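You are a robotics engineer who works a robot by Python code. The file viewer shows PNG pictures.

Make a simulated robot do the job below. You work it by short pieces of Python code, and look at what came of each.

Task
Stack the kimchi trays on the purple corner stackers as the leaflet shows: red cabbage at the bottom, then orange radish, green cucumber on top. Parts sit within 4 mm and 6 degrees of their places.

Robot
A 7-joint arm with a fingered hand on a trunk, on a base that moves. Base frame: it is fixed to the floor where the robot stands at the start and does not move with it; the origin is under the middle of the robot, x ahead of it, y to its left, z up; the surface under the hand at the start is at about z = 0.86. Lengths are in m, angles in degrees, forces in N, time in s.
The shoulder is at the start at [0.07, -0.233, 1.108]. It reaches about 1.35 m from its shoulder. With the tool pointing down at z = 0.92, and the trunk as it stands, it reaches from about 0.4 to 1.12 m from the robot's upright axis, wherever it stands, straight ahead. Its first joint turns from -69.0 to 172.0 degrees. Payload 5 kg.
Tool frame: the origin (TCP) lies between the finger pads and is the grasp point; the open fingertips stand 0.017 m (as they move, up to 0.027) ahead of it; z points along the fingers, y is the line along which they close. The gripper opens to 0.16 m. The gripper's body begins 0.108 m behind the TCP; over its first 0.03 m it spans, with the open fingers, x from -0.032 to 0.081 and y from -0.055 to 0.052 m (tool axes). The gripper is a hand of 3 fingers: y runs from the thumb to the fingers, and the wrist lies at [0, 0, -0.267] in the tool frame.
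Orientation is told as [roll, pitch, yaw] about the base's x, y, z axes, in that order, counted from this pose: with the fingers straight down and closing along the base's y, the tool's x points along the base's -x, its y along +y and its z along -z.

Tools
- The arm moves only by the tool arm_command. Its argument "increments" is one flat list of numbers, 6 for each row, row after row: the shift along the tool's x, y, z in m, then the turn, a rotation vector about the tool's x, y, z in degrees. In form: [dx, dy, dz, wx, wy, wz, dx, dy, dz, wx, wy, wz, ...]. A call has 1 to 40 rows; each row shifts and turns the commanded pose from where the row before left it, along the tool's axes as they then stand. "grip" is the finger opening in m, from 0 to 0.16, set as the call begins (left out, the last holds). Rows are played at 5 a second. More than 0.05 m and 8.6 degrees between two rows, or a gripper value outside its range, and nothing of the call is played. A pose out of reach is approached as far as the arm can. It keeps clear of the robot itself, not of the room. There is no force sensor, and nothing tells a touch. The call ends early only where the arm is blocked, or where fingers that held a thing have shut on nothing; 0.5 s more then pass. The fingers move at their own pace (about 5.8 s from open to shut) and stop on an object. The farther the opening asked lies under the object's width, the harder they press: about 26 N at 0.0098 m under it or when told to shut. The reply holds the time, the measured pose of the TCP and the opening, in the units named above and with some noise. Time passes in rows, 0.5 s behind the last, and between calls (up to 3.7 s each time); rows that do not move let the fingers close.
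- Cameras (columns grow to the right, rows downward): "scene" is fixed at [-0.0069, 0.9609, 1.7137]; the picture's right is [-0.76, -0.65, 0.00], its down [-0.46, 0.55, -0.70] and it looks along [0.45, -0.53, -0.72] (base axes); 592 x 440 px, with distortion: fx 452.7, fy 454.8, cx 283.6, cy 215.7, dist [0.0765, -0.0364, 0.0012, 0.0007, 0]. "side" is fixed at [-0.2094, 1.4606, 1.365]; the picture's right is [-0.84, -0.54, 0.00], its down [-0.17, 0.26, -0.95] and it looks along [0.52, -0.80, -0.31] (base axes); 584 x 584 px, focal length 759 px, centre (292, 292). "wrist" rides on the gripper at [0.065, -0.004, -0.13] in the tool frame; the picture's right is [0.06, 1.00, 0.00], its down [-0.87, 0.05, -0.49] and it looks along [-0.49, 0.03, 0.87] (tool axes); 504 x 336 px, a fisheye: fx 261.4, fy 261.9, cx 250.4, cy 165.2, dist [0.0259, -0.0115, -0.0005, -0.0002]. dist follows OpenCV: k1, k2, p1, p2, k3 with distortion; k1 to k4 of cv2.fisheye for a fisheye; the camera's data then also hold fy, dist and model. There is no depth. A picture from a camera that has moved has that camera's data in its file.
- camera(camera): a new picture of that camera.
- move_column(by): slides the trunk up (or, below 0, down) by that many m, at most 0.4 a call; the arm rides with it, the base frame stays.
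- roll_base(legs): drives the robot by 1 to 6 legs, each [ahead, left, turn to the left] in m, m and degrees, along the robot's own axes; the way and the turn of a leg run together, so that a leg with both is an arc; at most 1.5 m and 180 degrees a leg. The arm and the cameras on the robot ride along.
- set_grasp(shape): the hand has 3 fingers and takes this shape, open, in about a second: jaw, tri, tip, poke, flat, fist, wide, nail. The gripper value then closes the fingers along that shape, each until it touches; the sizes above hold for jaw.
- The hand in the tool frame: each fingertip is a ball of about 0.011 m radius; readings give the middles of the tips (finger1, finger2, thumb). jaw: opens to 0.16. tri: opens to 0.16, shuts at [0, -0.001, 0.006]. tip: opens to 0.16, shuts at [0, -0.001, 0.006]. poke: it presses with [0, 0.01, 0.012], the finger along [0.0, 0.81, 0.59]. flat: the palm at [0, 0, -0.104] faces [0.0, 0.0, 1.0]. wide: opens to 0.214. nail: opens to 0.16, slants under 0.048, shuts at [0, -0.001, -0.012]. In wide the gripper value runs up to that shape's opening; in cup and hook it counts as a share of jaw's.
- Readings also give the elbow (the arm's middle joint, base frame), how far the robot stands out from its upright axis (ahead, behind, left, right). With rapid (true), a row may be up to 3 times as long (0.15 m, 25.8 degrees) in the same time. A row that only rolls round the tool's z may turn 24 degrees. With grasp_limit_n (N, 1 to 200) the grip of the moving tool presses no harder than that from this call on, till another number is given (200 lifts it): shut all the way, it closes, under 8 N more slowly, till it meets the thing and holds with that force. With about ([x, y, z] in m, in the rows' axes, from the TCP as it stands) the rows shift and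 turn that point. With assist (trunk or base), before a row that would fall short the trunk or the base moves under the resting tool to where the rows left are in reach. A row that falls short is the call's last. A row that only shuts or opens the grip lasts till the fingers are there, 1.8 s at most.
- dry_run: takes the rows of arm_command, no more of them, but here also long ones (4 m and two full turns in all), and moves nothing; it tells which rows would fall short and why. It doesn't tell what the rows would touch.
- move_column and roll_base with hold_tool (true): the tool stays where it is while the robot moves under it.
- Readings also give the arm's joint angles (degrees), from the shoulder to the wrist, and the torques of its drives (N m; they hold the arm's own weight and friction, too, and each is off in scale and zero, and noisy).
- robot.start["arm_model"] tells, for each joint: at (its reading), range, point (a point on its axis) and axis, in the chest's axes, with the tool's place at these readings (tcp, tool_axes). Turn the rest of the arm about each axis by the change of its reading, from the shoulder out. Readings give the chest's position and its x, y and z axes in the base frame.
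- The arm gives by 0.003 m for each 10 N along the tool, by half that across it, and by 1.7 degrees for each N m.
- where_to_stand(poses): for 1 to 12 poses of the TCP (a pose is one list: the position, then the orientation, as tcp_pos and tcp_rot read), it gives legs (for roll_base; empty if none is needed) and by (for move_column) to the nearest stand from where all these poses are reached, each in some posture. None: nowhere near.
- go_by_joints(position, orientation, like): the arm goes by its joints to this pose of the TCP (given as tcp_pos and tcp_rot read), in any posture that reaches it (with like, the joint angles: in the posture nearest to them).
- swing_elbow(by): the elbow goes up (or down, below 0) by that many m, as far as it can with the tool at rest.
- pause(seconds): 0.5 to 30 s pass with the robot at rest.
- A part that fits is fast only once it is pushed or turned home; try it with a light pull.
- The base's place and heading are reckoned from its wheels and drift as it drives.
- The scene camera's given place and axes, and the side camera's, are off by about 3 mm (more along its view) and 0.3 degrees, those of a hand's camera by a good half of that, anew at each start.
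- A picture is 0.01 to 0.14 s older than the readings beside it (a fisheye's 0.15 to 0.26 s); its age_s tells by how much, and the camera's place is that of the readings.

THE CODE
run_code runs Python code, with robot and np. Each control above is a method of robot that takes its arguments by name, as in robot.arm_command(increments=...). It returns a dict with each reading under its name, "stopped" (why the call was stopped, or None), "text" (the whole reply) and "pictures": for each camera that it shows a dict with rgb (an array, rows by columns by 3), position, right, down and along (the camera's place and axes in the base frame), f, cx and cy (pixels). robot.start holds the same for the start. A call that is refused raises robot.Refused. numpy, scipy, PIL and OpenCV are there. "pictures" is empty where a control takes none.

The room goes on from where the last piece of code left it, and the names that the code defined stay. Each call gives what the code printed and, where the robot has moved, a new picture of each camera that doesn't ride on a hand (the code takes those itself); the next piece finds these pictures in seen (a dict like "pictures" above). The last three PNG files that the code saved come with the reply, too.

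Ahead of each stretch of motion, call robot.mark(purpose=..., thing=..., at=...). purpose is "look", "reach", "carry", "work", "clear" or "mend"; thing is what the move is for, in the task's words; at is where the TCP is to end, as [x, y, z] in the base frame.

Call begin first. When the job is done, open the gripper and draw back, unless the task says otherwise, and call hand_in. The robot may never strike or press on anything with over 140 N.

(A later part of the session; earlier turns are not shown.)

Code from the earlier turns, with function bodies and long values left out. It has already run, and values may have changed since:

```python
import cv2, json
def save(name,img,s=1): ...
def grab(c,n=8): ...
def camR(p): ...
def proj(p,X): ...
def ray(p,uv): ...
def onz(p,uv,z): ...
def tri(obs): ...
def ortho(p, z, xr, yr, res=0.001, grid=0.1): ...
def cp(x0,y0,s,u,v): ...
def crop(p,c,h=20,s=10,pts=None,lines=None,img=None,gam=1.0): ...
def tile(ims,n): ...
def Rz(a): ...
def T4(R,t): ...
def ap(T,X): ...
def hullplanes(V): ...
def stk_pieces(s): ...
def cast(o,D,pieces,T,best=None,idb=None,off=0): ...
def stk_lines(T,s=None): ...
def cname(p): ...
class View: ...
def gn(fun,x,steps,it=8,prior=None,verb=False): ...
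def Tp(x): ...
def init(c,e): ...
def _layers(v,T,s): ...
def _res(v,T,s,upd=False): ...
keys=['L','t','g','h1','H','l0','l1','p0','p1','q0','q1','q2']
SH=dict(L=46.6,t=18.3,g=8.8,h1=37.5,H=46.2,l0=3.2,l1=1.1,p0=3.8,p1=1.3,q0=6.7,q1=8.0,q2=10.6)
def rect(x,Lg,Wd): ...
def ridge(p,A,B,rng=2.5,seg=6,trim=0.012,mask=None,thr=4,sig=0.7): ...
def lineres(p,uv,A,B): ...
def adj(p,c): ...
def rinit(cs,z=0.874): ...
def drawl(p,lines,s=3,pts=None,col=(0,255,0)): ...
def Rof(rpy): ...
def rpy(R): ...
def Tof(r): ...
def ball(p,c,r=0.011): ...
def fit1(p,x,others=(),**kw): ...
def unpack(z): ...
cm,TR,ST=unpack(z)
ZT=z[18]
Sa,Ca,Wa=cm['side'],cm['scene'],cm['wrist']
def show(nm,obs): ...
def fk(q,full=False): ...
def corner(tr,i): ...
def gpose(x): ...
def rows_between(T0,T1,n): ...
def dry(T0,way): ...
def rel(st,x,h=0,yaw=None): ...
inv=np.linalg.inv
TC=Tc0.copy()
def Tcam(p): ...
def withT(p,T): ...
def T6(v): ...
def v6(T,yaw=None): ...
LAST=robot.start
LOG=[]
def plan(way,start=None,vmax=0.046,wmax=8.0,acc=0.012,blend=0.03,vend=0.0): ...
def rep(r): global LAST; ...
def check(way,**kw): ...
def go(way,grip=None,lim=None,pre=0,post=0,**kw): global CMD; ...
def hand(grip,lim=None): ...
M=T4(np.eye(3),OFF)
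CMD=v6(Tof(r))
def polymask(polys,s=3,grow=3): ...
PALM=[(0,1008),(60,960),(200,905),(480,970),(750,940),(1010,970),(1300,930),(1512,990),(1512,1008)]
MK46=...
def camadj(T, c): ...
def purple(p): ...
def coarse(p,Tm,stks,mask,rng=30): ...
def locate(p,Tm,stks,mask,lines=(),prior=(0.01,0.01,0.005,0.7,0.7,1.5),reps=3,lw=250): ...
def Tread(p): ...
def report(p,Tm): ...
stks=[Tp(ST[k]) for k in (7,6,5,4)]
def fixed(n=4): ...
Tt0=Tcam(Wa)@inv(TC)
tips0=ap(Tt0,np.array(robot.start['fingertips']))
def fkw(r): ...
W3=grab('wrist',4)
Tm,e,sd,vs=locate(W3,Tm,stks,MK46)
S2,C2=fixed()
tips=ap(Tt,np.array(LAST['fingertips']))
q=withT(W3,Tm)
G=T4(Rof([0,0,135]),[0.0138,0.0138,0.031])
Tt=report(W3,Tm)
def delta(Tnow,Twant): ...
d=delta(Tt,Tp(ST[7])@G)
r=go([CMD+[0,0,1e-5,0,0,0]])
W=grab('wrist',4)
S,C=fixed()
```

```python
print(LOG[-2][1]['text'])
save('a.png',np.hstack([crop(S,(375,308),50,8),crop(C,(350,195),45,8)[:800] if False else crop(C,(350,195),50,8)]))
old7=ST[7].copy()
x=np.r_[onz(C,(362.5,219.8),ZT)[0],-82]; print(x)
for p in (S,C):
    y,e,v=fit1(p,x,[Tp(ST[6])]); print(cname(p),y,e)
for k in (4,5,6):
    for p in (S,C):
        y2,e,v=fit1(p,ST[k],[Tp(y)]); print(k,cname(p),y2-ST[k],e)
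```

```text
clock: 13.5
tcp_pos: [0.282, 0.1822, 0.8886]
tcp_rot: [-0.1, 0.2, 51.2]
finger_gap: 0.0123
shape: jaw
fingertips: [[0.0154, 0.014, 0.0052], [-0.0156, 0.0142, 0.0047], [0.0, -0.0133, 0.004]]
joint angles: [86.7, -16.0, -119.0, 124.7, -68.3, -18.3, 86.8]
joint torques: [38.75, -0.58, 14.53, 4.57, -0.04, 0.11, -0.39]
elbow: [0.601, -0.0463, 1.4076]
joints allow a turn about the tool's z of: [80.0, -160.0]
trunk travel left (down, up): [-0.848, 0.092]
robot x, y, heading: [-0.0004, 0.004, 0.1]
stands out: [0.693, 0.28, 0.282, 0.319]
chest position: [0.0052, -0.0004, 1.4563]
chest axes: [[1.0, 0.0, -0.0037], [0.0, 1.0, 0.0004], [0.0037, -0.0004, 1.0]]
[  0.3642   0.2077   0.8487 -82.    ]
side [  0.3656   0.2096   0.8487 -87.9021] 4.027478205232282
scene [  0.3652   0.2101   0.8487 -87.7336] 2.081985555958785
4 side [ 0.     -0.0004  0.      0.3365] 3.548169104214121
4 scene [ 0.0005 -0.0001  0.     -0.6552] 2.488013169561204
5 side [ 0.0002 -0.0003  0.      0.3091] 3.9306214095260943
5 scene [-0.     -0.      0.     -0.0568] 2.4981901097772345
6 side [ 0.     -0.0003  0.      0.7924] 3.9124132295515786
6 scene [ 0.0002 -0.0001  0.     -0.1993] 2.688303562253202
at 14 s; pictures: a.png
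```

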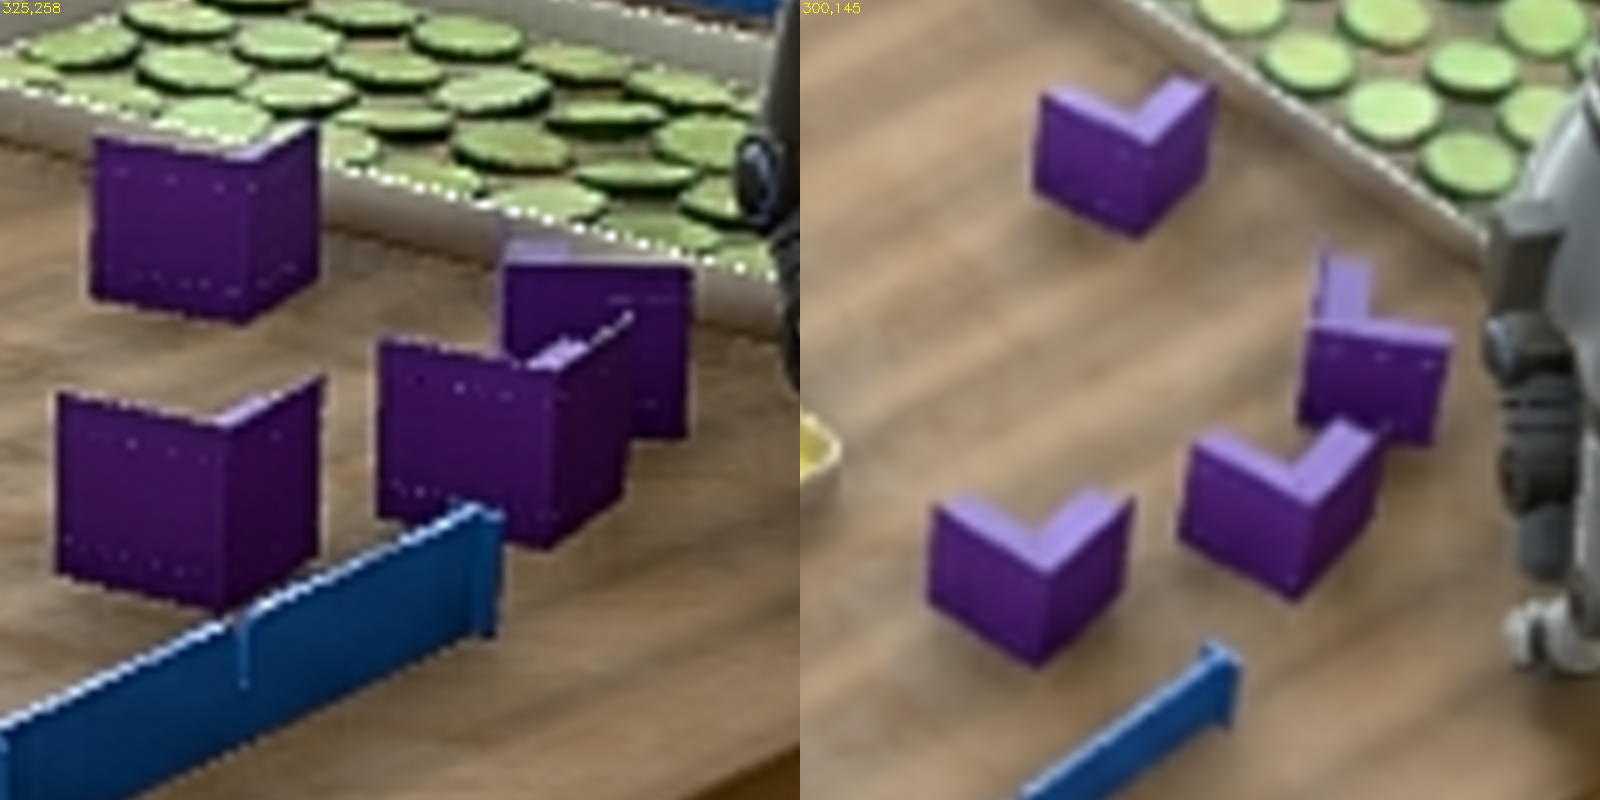

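```python
ST[7]=np.array([0.3653,0.2100,ZT,-87.8])
MK12=polymask([PALM,[(175,900),(215,700),(260,580),(255,530),(300,485),(410,470),(500,440),(520,408),(600,398),(670,378),(705,392),(718,435),(700,480),(648,520),(640,565),(585,590),(465,650),(478,970)],
 [(783,375),(800,335),(840,318),(920,342),(990,345),(1032,372),(1035,392),(1105,432),(1180,440),(1240,490),(1240,530),(1350,800),(1395,940),(985,970),(988,720),(930,680),(875,615),(870,595),(795,555),(771,515),(790,477),(830,465),(895,488),(893,458),(815,425)]])
Tm=coarse(W,T4(np.eye(3),[0.011,-0.0136,-0.0072])@Tof(LAST)@TC,[Tp(ST[k]) for k in (6,7,5,4)],MK12)
Tm,e,sd,vs=locate(W,Tm,[Tp(ST[k]) for k in (6,7,5,4)],MK12); Tt=report(W,Tm); print(e,'was aiming at',v6(Tp(old7)@G))
def setM(Tt):
    global M
    a=v6(Tt,CMD[5]); b=v6(Tof(LAST),CMD[5]); R=Rz(MY); M=T4(R,a[:3]-R@b[:3]); print('map - tcp reading',np.round((a-b)*[1e3,1e3,1e3,1,1,1],2)); HIST.append((CMD.copy(),b,a))
HIST=[]; MY=0.2; setM(Tt)
tg=v6(inv(M)@Tp(ST[7])@G,CMD[5]); print(tg)
robot.mark(purpose='mend',thing='purple corner stacker',at=tg[:3].tolist())
UP=np.array([0,0,1.,0,0,0])
r=go([CMD+0.06*UP,tg+0.05*UP],grip=0.041,post=2)
W=grab('wrist',4); stks=[Tp(ST[k]) for k in (7,6,5,4)]
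Tm=coarse(W,M@Tof(LAST)@TC,stks,MK46); Tm,e,sd,vs=locate(W,Tm,stks,MK46&np.roll(MK46,4,1)&np.roll(MK46,-4,1)); Tt=report(W,Tm); setM(Tt)
q=withT(W,Tm); save('c.png',drawl(q,sum([stk_lines(T) for T in stks],[]),3))
```

```text
tool in map [ 0.2928  0.1695  0.8788 -0.0644  0.5571 51.4032] map-reading [ 11.26 -11.34  -9.36   0.14   0.39   0.25] rotvec [-0.2109  0.3535  0.2536]
3.656033721543853 was aiming at [ 0.2943  0.1696  0.8797  0.      0.     51.4985]
map - tcp reading [ 10.78 -12.69  -9.76   0.04   0.36   0.2 ]
[ 0.3689  0.2091  0.8894  0.      0.     47.    ]
9 rows t 15.9 stop None tcp [ 0.3687  0.2081  0.9423  0.2    -0.1    47.1   ] err mm/deg [-0.23 -1.03  2.87  0.2  -0.1   0.1 ] gap 0.041
  q [92.3, -10.7, -113.1, 120.7, -68.5, -10.1, 81.9] tq [41.8, 1.13, 15.37, 2.62, -0.11, 0.02, -0.27] elbow [0.618, -0.0964, 1.4631] trunk [-0.848, 0.092]
  tips [[0.0151, 0.0316, 0.0069], [-0.015, 0.0307, 0.0063], [0.0001, -0.0325, 0.005]]
tool in map [ 0.3793  0.195   0.9336  0.2661 -0.0948 47.5722] map-reading [ 13.04 -12.12  -9.65   0.24   0.02   0.44] rotvec [0.1448 0.1883 0.4446]
map - tcp reading [ 10.6  -13.15  -8.71   0.07   0.01   0.47]
at 16 s; pictures: scene, side, c.png
```

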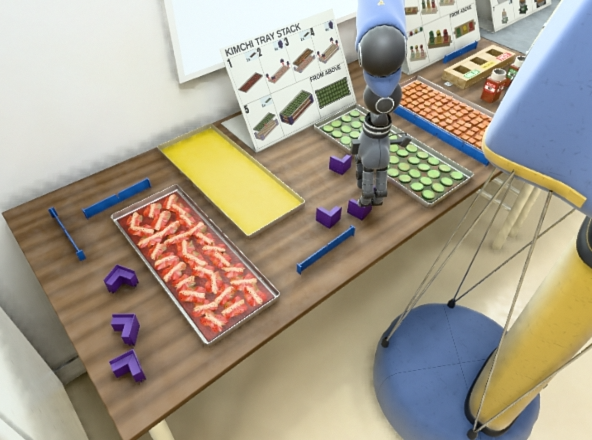

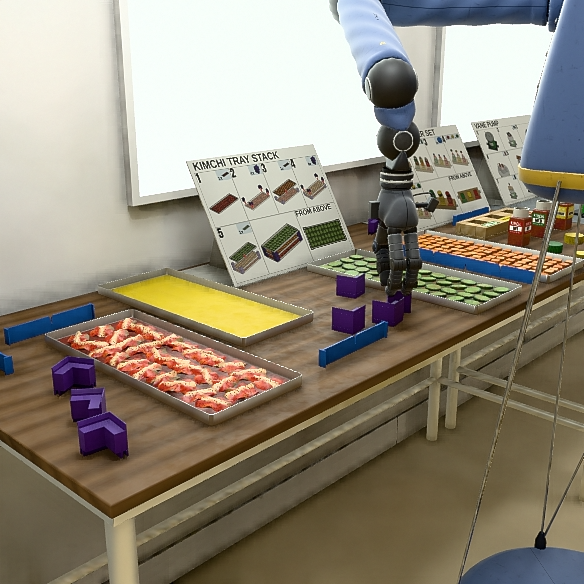

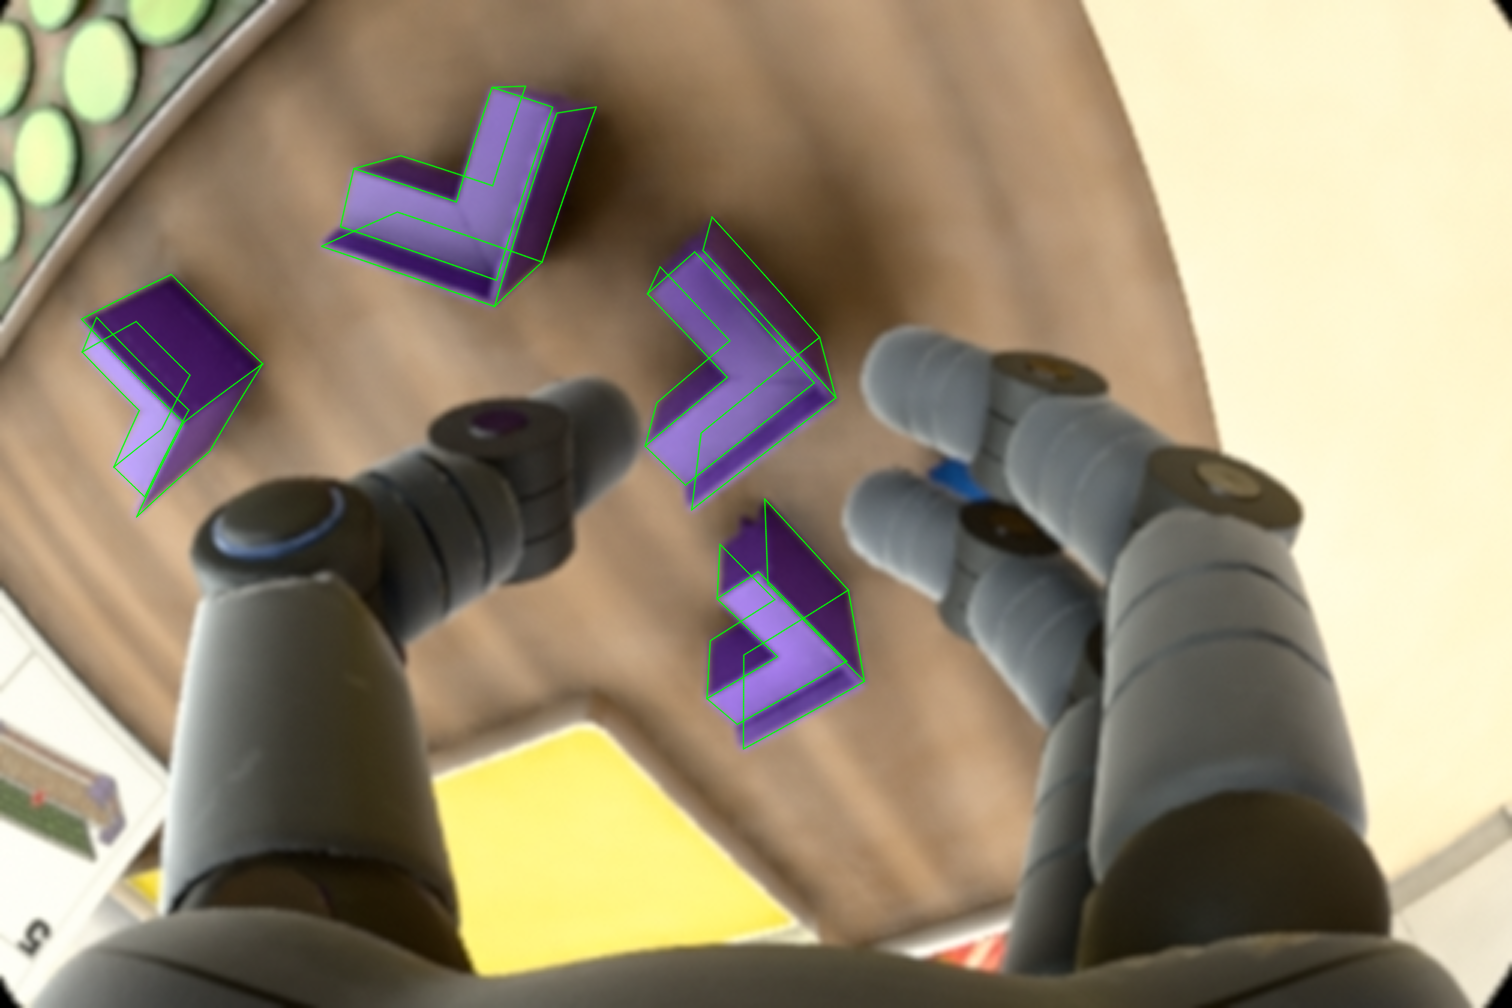

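```python
MK41=MK46&np.roll(MK46,4,1)&np.roll(MK46,-4,1)
WS=[(W,Tm,stks,MK41)]
d=delta(Tt,Tp(ST[7])@G); print(d)
r=go([CMD+d],acc=0.008)
r=hand(0.026,lim=5)
W=grab('wrist',4); save('a.png',W['rgb'][50:250,130:380],6)
S,C=fixed(); save('b.png',np.hstack([crop(p,proj(p,ST[7][:3]+[0,0,0.04])[0],30,12,lines=stk_lines(Tp(ST[7])),gam=0.7) for p in (S,C)]))
```

```text
[ 0.0003  0.0018 -0.0539  0.      0.     -0.3722]
5 rows t 17.2 stop None tcp [ 0.3688  0.2115  0.8873  0.2     0.1    46.7   ] err mm/deg [-0.46  0.58  1.79  0.2   0.1   0.07] gap 0.041
  q [87.8, -11.3, -117.1, 116.9, -66.8, -13.8, 79.1] tq [42.7, -0.96, 16.03, 3.87, 0.07, -0.04, -0.25] elbow [0.6121, -0.0893, 1.419] trunk [-0.848, 0.092]
  tips [[0.0151, 0.0316, 0.0069], [-0.015, 0.0307, 0.0063], [0.0001, -0.0325, 0.005]]
t 18.3 stop None tcp [ 0.3691  0.2114  0.8876  0.3     0.     46.7   ] err mm/deg [-0.16  0.48  2.09  0.3   0.    0.07] gap 0.0259
  q [87.8, -11.2, -117.1, 117.0, -66.8, -13.9, 79.2] tq [41.21, -0.61, 16.57, 4.02, -0.05, 0.18, -0.16] elbow [0.6121, -0.0893, 1.419] trunk [-0.848, 0.092]
  tips [[0.015, 0.0241, 0.0054], [-0.0146, 0.0245, 0.0062], [0.0008, -0.0249, 0.0051]]
at 18 s; pictures: scene, side, a.png, b.png
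```

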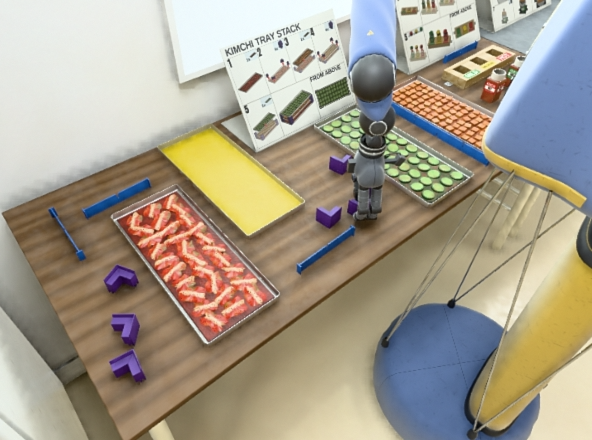

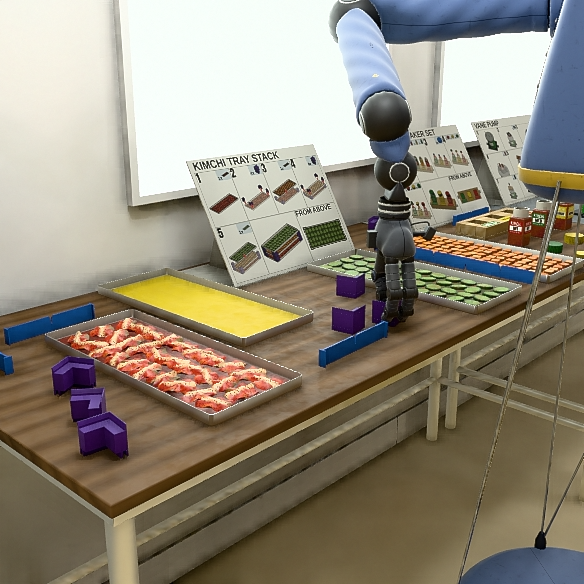

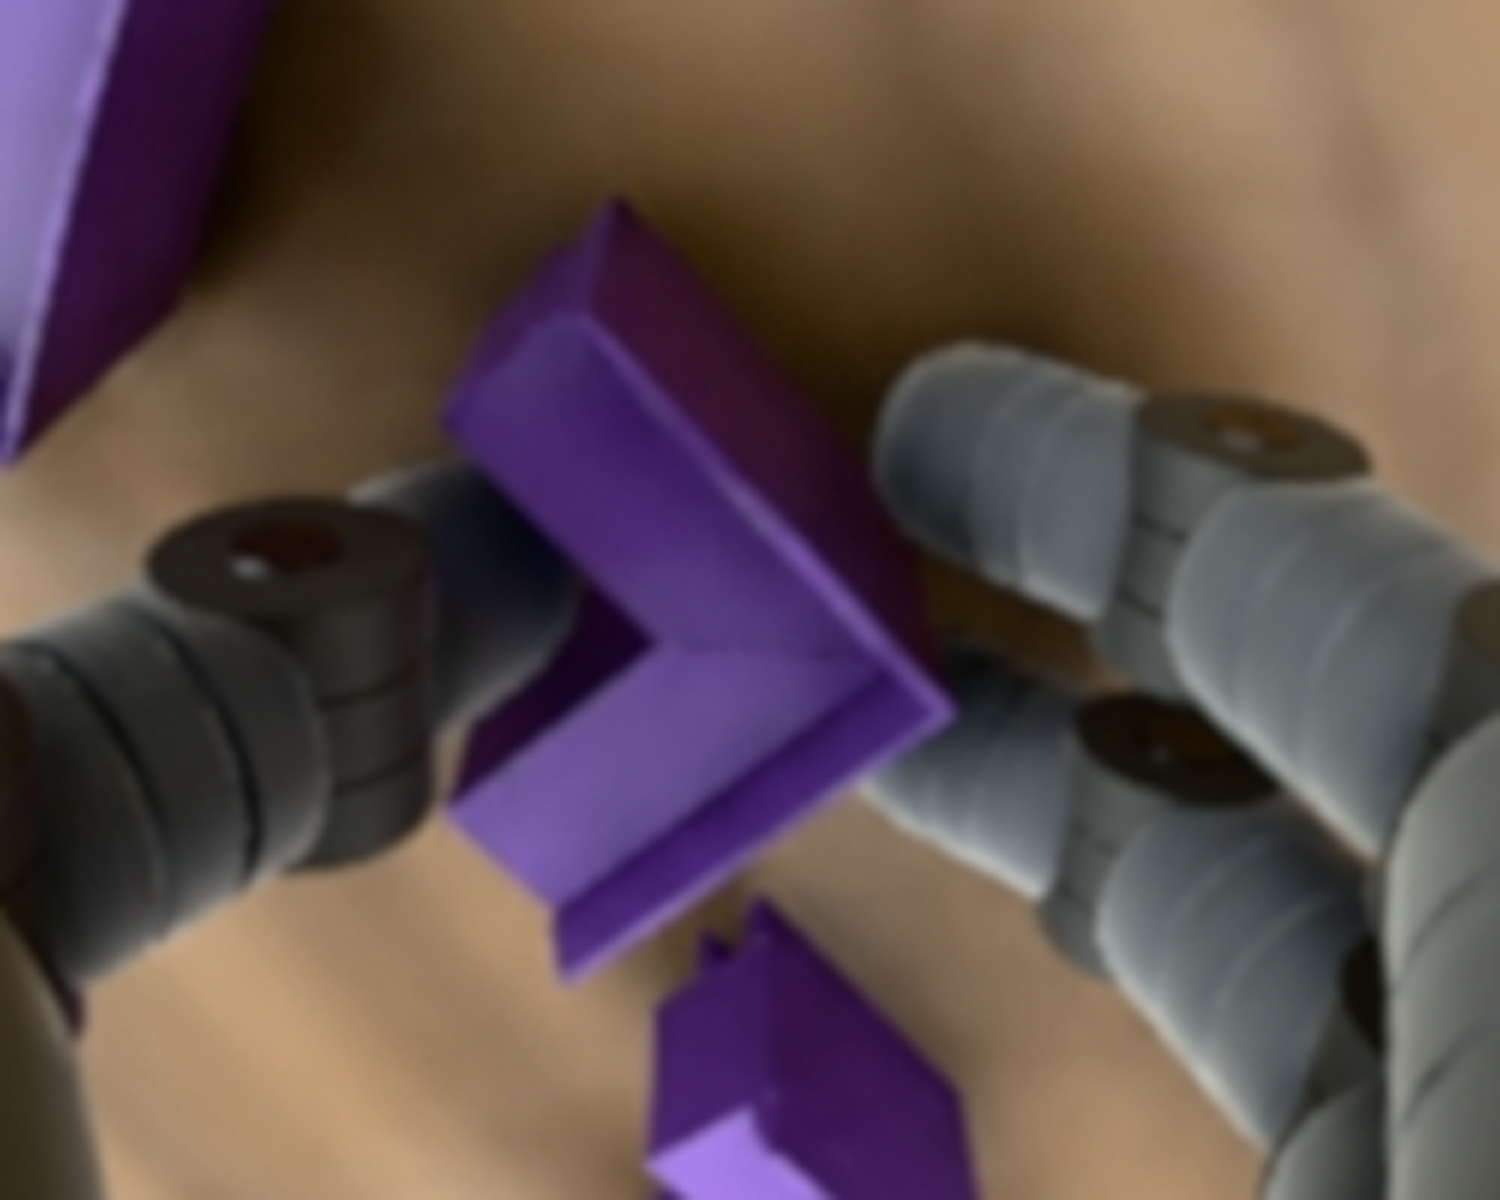

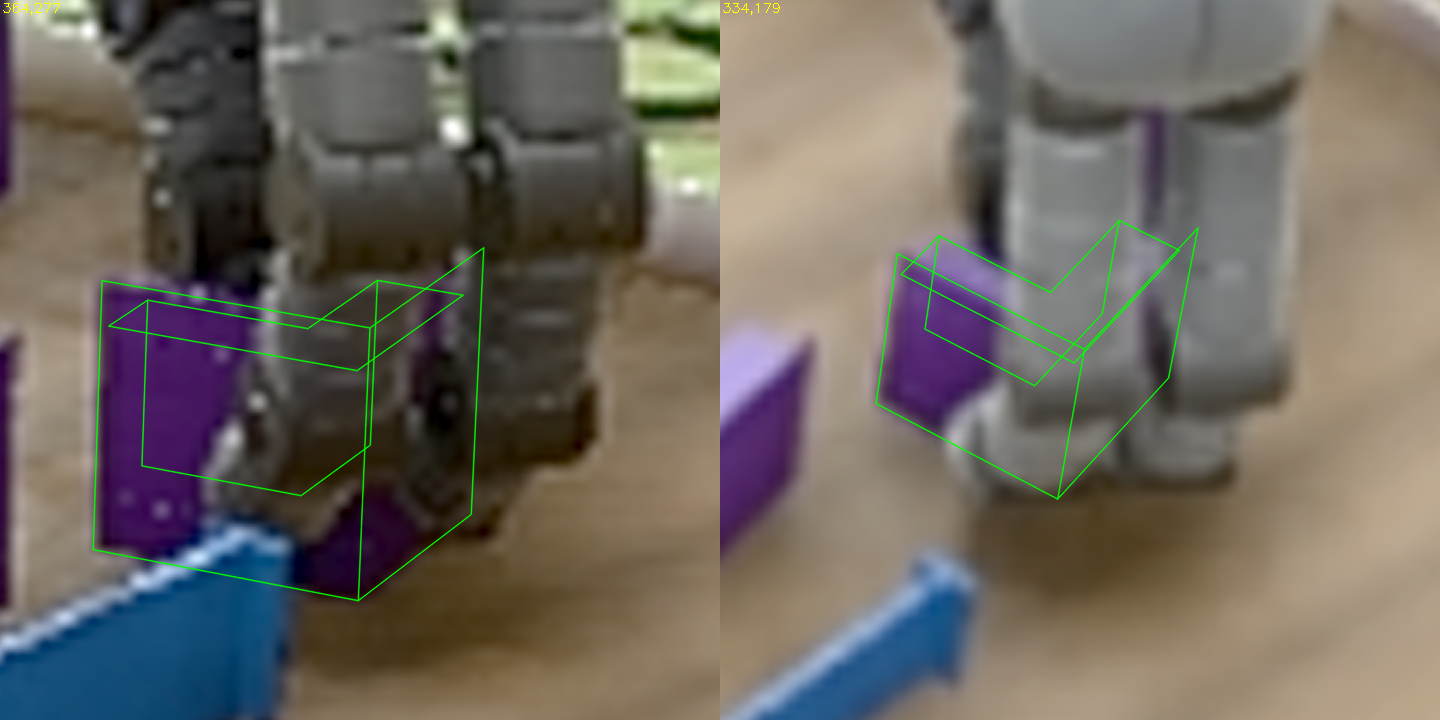

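```python
Wpre=W
r=hand(0.015,lim=5)
W=grab('wrist',4); save('a.png',W['rgb'][50:250,130:380],6)
```

```text
t 19.4 stop None tcp [ 0.3691  0.2114  0.8875  0.3     0.     46.7   ] err mm/deg [-0.16  0.48  1.99  0.3   0.    0.07] gap 0.0183
  q [87.8, -11.2, -117.1, 117.0, -66.8, -13.9, 79.2] tq [42.19, -1.06, 15.68, 2.7, -0.17, -0.03, -0.17] elbow [0.6121, -0.0893, 1.419] trunk [-0.848, 0.092]
  tips [[0.0147, 0.0198, 0.0061], [-0.0149, 0.0204, 0.0058], [0.0004, -0.019, 0.0046]]
at 19 s; pictures: scene, side, a.png
```

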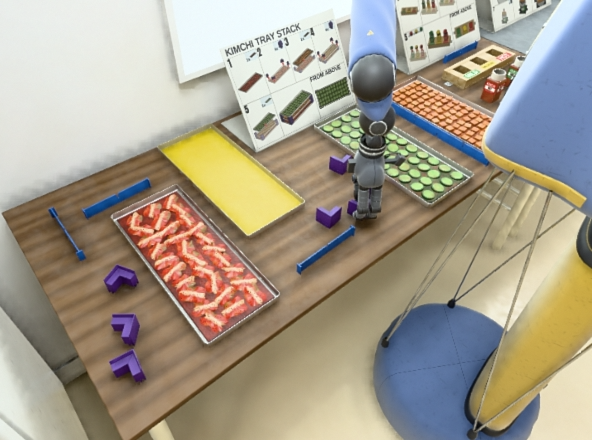

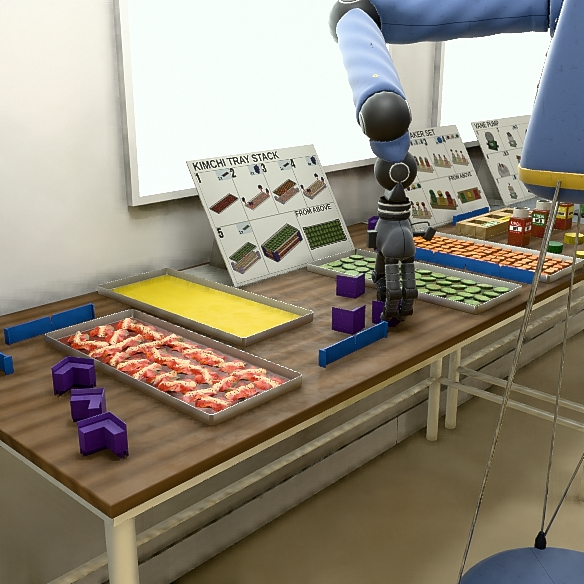

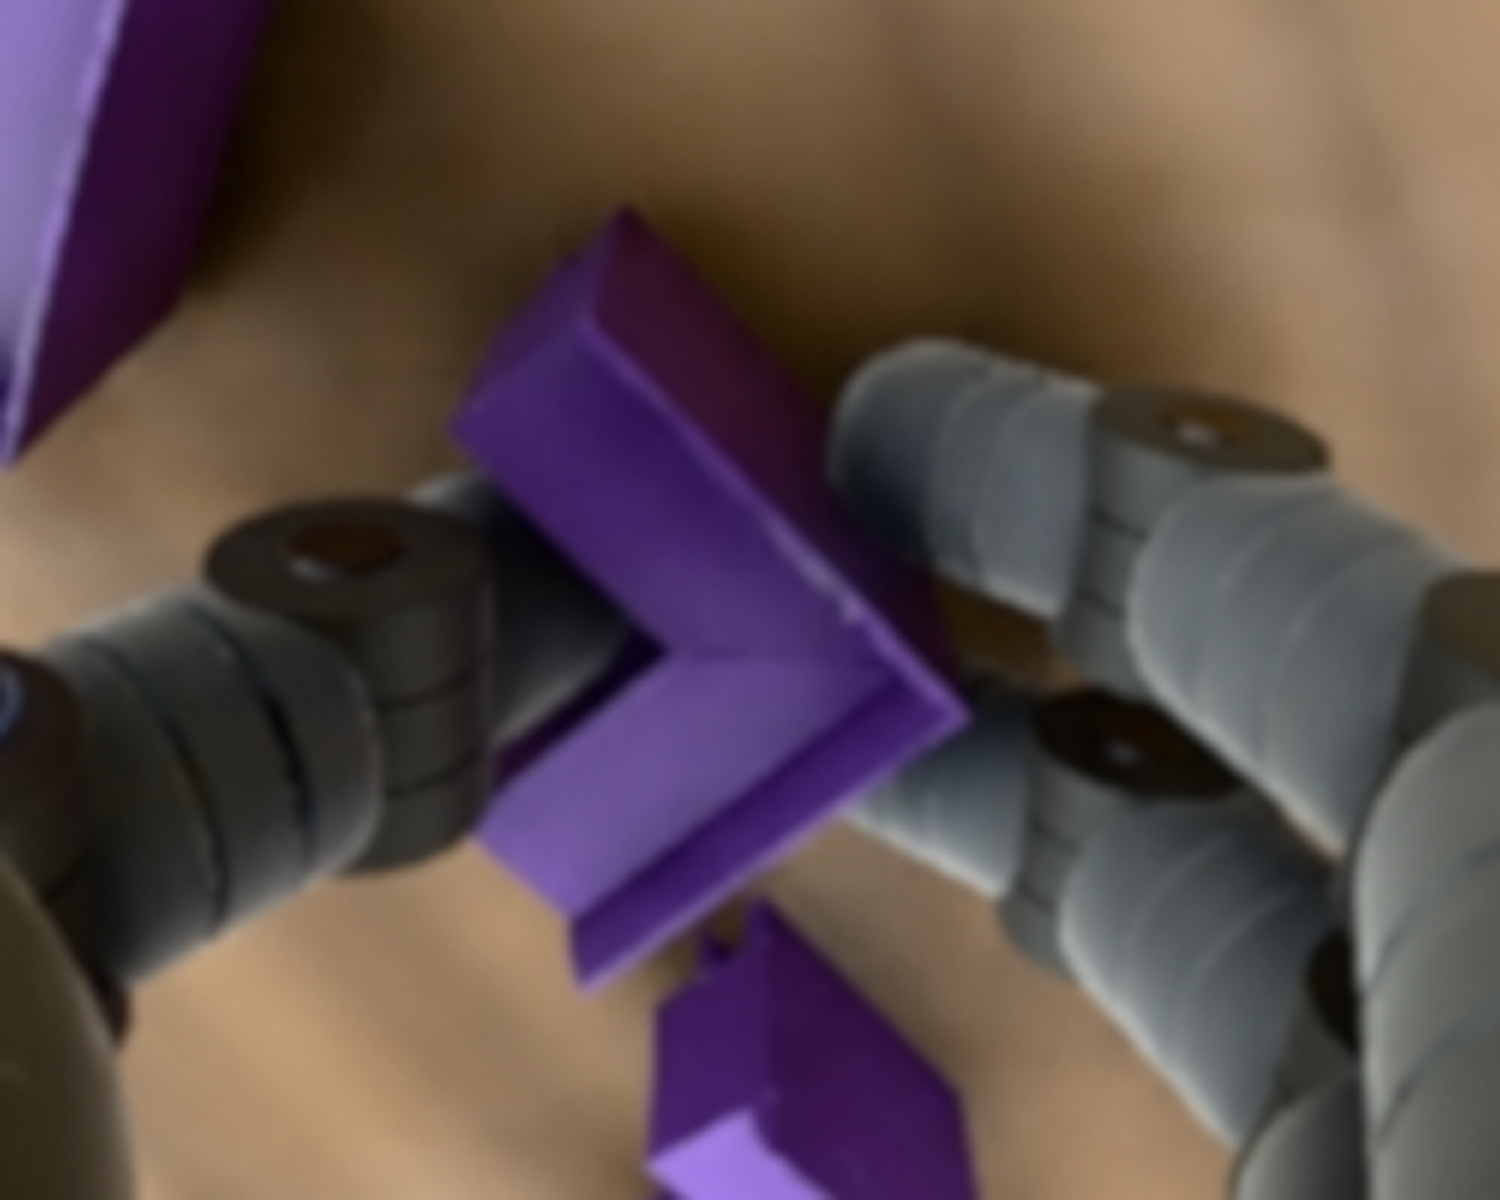

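```python
def z6(q): return [((130+u/6)*3,(50+v/6)*3) for u,v in q]
MKH=polymask([PALM,[(175,900),(210,700),(248,580),(243,530),(290,485),(395,470)]+z6([(190,600),(205,550),(300,500),(410,500),(480,475),(625,620),(580,690),(495,740),(490,820),(400,875),(320,875),(125,985)])+[(460,680),(478,970)],
 z6([(828,460),(850,380),(930,338),(1095,385),(1220,388),(1328,450),(1330,485),(1470,570)])+[(1195,440),(1255,490),(1255,530),(1355,800),(1395,940),(990,970),(995,720)]+z6([(1130,1050),(1005,940),(1000,895),(845,820),(968,716),(940,680),(1030,690),(1058,620),(900,565)])],grow=3)
MK26=polymask([PALM,[(170,900),(200,700),(228,580),(223,530),(270,485),(375,470)]+z6([(135,600),(148,550),(240,500),(350,495),(470,465),(580,590),(540,680),(435,740),(430,820),(350,870),(270,875),(80,985)])+[(440,680),(478,970)],
 z6([(872,460),(895,385),(970,342),(1135,390),(1260,395),(1370,455),(1370,490),(1500,570)])+[(1215,440),(1275,490),(1275,530),(1360,800),(1395,940),(995,970),(1010,720)]+z6([(1170,1050),(1045,940),(1040,895),(860,790),(955,712),(935,650),(1075,700),(1095,620),(940,565)])],grow=3)
stks=[Tp(ST[k]) for k in (7,6,5,4)]
Tm,e,sd,vs=locate(Wpre,M@Tof(LAST)@TC,stks,MK26); Tt=report(Wpre,Tm); setM(Tt)
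WS.append((Wpre,Tm,stks,MK26))
VW=[]
for p,T,st,mk in WS:
    for k in (7,6,5,4):
        q=withT(p,T); VW.append([View(q,Tp(ST[k]),ss=2,mar=4,nb=7,mask=mk),ST[k].copy(),k])
SH2=dict(SH)
for rp in range(3):
    for v,x,k in VW:
        y,_,_=gn(lambda y,u:v.res(Tp([y[0],y[1],x[2],y[2]]),SH2,u),x[[0,1,3]],[3e-4,3e-4,0.7],it=3); x[[0,1,3]]=y
    def f(z,u):
        s=dict(zip(keys,z[:12])); s['l1']=max(s['l1'],0.05); s['p1']=max(s['p1'],0.05); s['q1']=min(s['q1'],s['q2']-0.05)
        return np.concatenate([v.res(Tp(x)@T4(np.eye(3),[z[12],z[12],z[13]]),s,u) for v,x,k in VW])
    z,e,sd=gn(f,[SH2[k] for k in keys]+[0,0],[0.3]*12+[3e-4]*2,it=2,prior=[1]*12+[0.001]*2)
    SH2=dict(zip(keys,np.round(z[:12],2).tolist())); SH2['l1']=max(SH2['l1'],0.1); SH2['p1']=max(SH2['p1'],0.1)
    for e_ in VW: e_[1][:3]=ap(Tp(e_[1]),[z[12],z[12],z[13]])[0]
    print(e,SH2,z[12:])
for v,x,k in VW: v.res(Tp(x),SH2); print(k,x-ST[k])
save('a.png',np.vstack([VW[i][0].show() for i in (3,4,5,7)]))
```

```text
tool in map [ 0.3809  0.1977  0.8785  0.3405  0.0008 47.0356] map-reading [ 13.08 -12.92 -10.21   0.25   0.1    0.37] rotvec [0.0998 0.2524 0.3656]
map - tcp reading [ 11.82 -13.7   -8.98   0.04   0.     0.34]
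4.113509317578412 {'L': 46.3, 't': 18.33, 'g': 9.46, 'h1': 37.29, 'H': 46.12, 'l0': 3.49, 'l1': 1.08, 'p0': 4.41, 'p1': 1.48, 'q0': 7.28, 'q1': 9.08, 'q2': 10.46} [0.     0.0001]
4.097888106930198 {'L': 46.23, 't': 18.33, 'g': 9.57, 'h1': 37.28, 'H': 46.1, 'l0': 3.59, 'l1': 1.08, 'p0': 4.58, 'p1': 1.67, 'q0': 7.24, 'q1': 9.21, 'q2': 10.57} [0. 0.]
4.0962930605006305 {'L': 46.22, 't': 18.34, 'g': 9.6, 'h1': 37.26, 'H': 46.09, 'l0': 3.62, 'l1': 1.09, 'p0': 4.34, 'p1': 1.73, 'q0': 7.4, 'q1': 9.22, 'q2': 10.56} [-0.  0.]
7 [ 0.0002  0.0004  0.0001 -0.3979]
6 [-0.     -0.0001  0.0001  0.1523]
5 [ 0.0004  0.0004  0.0001 -0.8829]
4 [ 0.0003  0.0003  0.0001 -0.7325]
7 [ 0.      0.0004  0.0001 -0.7439]
6 [ 0.0001 -0.      0.0001 -0.072 ]
5 [ 0.0003  0.0006  0.0001 -1.1181]
4 [ 0.0005  0.0004  0.0001 -0.9266]
at 19 s; pictures: a.png
```

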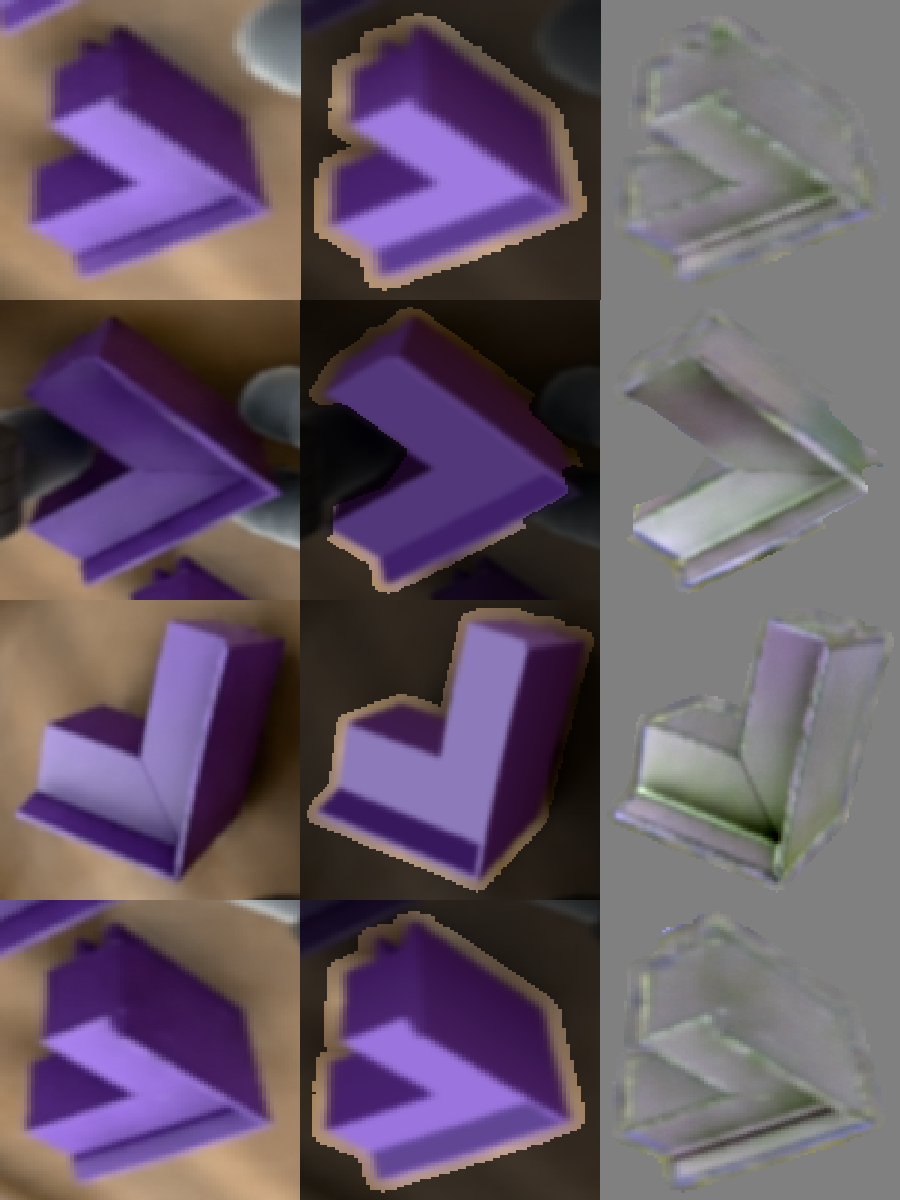

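```python
def relp(st,v):
    p=Rz(-st[2])@(np.array(v[:3])-[st[0],st[1],0]); return (*p,v[5]-st[2])
def rd(T,yaw,h=0): return v6(inv(M)@T,yaw)+h*UP
def sp(k,y,h=0): return rd(Tp(ST[k])@G,y,h)
def cpz(i,y,h=0): return rd(Tp(corner(TR['red'],i))@G,y,h)
def tp(n,y,h=0): return rd(T4(Rof([0,0,y]),TR[n][:3]),y,h)
Tn=T6(CMD)
for st in [(-0.11,0.36,15),(-0.14,0.35,20),(-0.13,0.38,10),(-0.17,0.34,28)]:
    print(st,'shoulder',Rz(st[2])@[0.07,-0.233,0]+[st[0],st[1],0])
    seqs={'S6-FL':[cpz(3,34,.08),cpz(3,34),cpz(3,34,.08),sp(6,-17,.08),sp(6,-17),sp(6,-17,.08),cpz(0,-56,.08),cpz(0,-56)],
     'S4-NR-S2-FR':[sp(4,45,.08),sp(4,45),cpz(2,124,.08),cpz(2,124),sp(2,175,.08),sp(2,175),cpz(1,214,.08),cpz(1,214)],
     'org169':[cpz(1,214,.1),tp('org',169.5,.15),tp('org',169.5),tp('org',169.5,.14),tp('red',169.5,.14),tp('red',169.5,.05)],
     'org-10':[tp('org',-10.5,.15),tp('org',-10.5),tp('org',-10.5,.14),tp('red',-10.5,.14),tp('red',-10.5,.05)],
     'S1-S3':[sp(1,243,.14),sp(1,243),cpz(1,214,.12),sp(3,207,.14),sp(3,207),cpz(2,124,.1)],
     'S8':[sp(8,-128,.25),sp(8,-128),sp(8,-128,.25),cpz(0,-56,.12),cpz(0,-56,.05)],
     'grn':[tp('grn',-10.5,.15),tp('grn',-10.5),tp('grn',-10.5,.14),tp('red',-10.5,.16),tp('red',-10.5,.1)]}
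    for nm,sq in seqs.items(): print('  ',nm,dry(Tn,[CMD[5],(0.6,0.1,1.0,40)]+[relp(st,v) for v in sq])[:200].replace('\n',' '))
```

```text
(-0.11, 0.36, 15) shoulder [0.0179 0.1531 0.    ]
   S6-FL every row is in reach
   S4-NR-S2-FR every row is in reach
   org169 every row is in reach
   org-10 every row is in reach
   S1-S3 every row is in reach
   S8 every row is in reach
   grn every row is in reach
(-0.14, 0.35, 20) shoulder [0.0055 0.155  0.    ]
   S6-FL every row is in reach
   S4-NR-S2-FR every row is in reach
   org169 every row is in reach
   org-10 every row is in reach
   S1-S3 every row is in reach
   S8 would fall short: row 3, 4 (row 3: joint 3, 5 at its end (1 is at the shoulder); short by 0.361 m and 59.0 degrees; another posture of the arm reaches the last pose; with assist the robot looks for a 
   grn every row is in reach
(-0.13, 0.38, 10) shoulder [-0.0206  0.1627  0.    ]
   S6-FL every row is in reach
   S4-NR-S2-FR every row is in reach
   org169 every row is in reach
   org-10 every row is in reach
   S1-S3 every row is in reach
   S8 every row is in reach
   grn every row is in reach
(-0.17, 0.34, 28) shoulder [0.0012 0.1671 0.    ]
   S6-FL every row is in reach
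   S4-NR-S2-FR every row is in reach
   org169 every row is in reach
   org-10 would fall short: row 2 (row 2: joint 3, 4 at its end (1 is at the shoulder); short by 0.661 m and 50.0 degrees; another posture of the arm reaches the last pose; with assist the robot looks for a pla
   S1-S3 every row is in reach
   S8 would fall short: row 3, 4, 5, 6 (row 3: joint 3, 5 at its end (1 is at the shoulder); short by 0.55 m and 87.0 degrees; another posture of the arm reaches the last pose; with assist the robot looks f
   grn every row is in reach
at 19 s; pictures: scene, side
```

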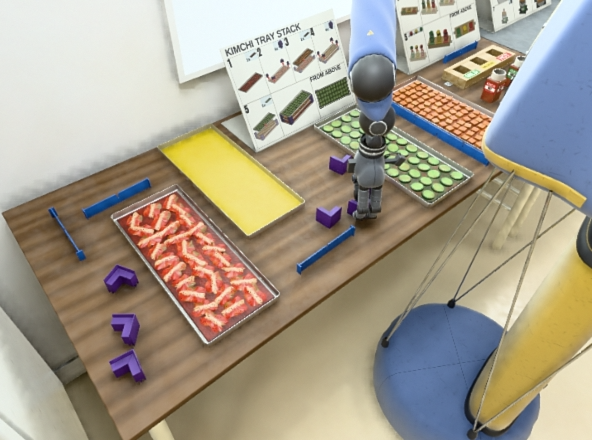

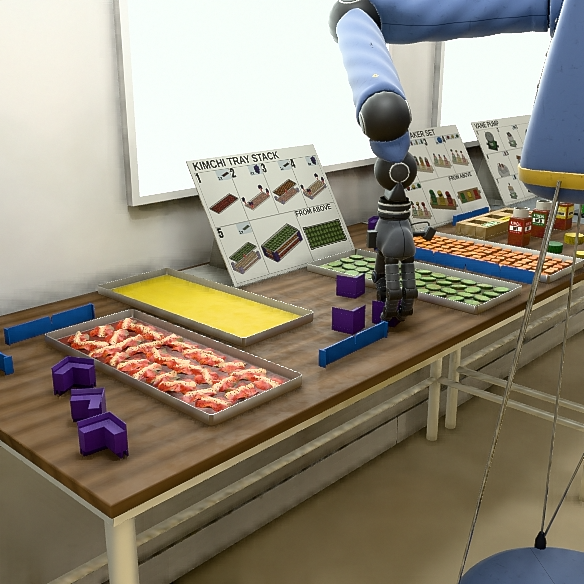

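```python
GC=0.0056
st=(-0.11,0.37,12)
tg=cpz(3,34); robot.mark(purpose='carry',thing='purple corner stacker',at=tg[:3].tolist())
x,y,z_,yw=relp(st,cpz(3,34,0.075))
r=go([CMD+0.08*UP,[x,y,z_,0,0,yw]],grip=0.013,lim=7)
assert r['finger_gap']>0.015
th=np.radians(st[2]); V=np.array([[np.sin(th),-(1-np.cos(th))],[1-np.cos(th),np.sin(th)]])/th; al=np.linalg.solve(V,st[:2]); print(al)
e0=v6(Tof(LAST),CMD[5])-CMD
r=robot.roll_base(legs=[[al[0],al[1],st[2]]]); CMD=v6(Tof(r),34)-e0; rep(r); print(r['text'])
W=grab('wrist',4); save('a.png',W['rgb'],3)
```

```text
10 rows t 21.7 stop None tcp [ 0.5717  0.2351  0.9756  0.1     0.     22.1   ] err mm/deg [-2.11 -0.25  0.64  0.1   0.    0.  ] gap 0.0159
  q [94.9, -4.0, -110.0, 101.3, -69.1, 0.7, 82.5] tq [50.47, 1.77, 18.08, -0.56, 0.1, 0.04, -0.24] elbow [0.6268, -0.1575, 1.4894] trunk [-0.848, 0.092]
  tips [[0.0151, 0.0192, 0.006], [-0.0152, 0.0188, 0.006], [-0.0004, -0.0178, 0.0048]]
[-0.0709  0.3802]
t 24.2 stop None tcp [ 0.3967  0.7155  0.9757  0.1    -0.2    35.1   ] err mm/deg [-2.11 -0.25  0.64  0.1   0.    0.  ] gap 0.0158
  q [94.9, -4.0, -110.0, 101.3, -69.1, 0.6, 82.4] tq [49.86, 0.42, 18.48, -0.09, 0.05, 0.03, -0.17] elbow [0.5397, 0.3444, 1.4914] trunk [-0.846, 0.094]
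  tips [[0.0151, 0.0192, 0.006], [-0.0152, 0.0188, 0.006], [-0.0004, -0.0178, 0.0048]]
clock: 24.2
tcp_pos: [0.3967, 0.7155, 0.9757]
tcp_rot: [0.1, -0.2, 35.1]
finger_gap: 0.0158
shape: jaw
fingertips: [[0.0151, 0.0192, 0.006], [-0.0152, 0.0188, 0.006], [-0.0004, -0.0178, 0.0048]]
joint angles: [94.9, -4.0, -110.0, 101.3, -69.1, 0.6, 82.4]
joint torques: [49.86, 0.42, 18.48, -0.09, 0.05, 0.03, -0.17]
elbow: [0.5397, 0.3444, 1.4914]
trunk travel left (down, up): [-0.846, 0.094]
robot x, y, heading: [-0.1071, 0.3583, 13.1]
stands out: [0.712, 0.28, 0.308, 0.31]
chest position: [-0.102, 0.3565, 1.4555]
chest axes: [[0.9743, 0.2252, -0.005], [-0.2252, 0.9743, 0.002], [0.0053, -0.0009, 1.0]]
at 24 s; pictures: scene, side, a.png
```

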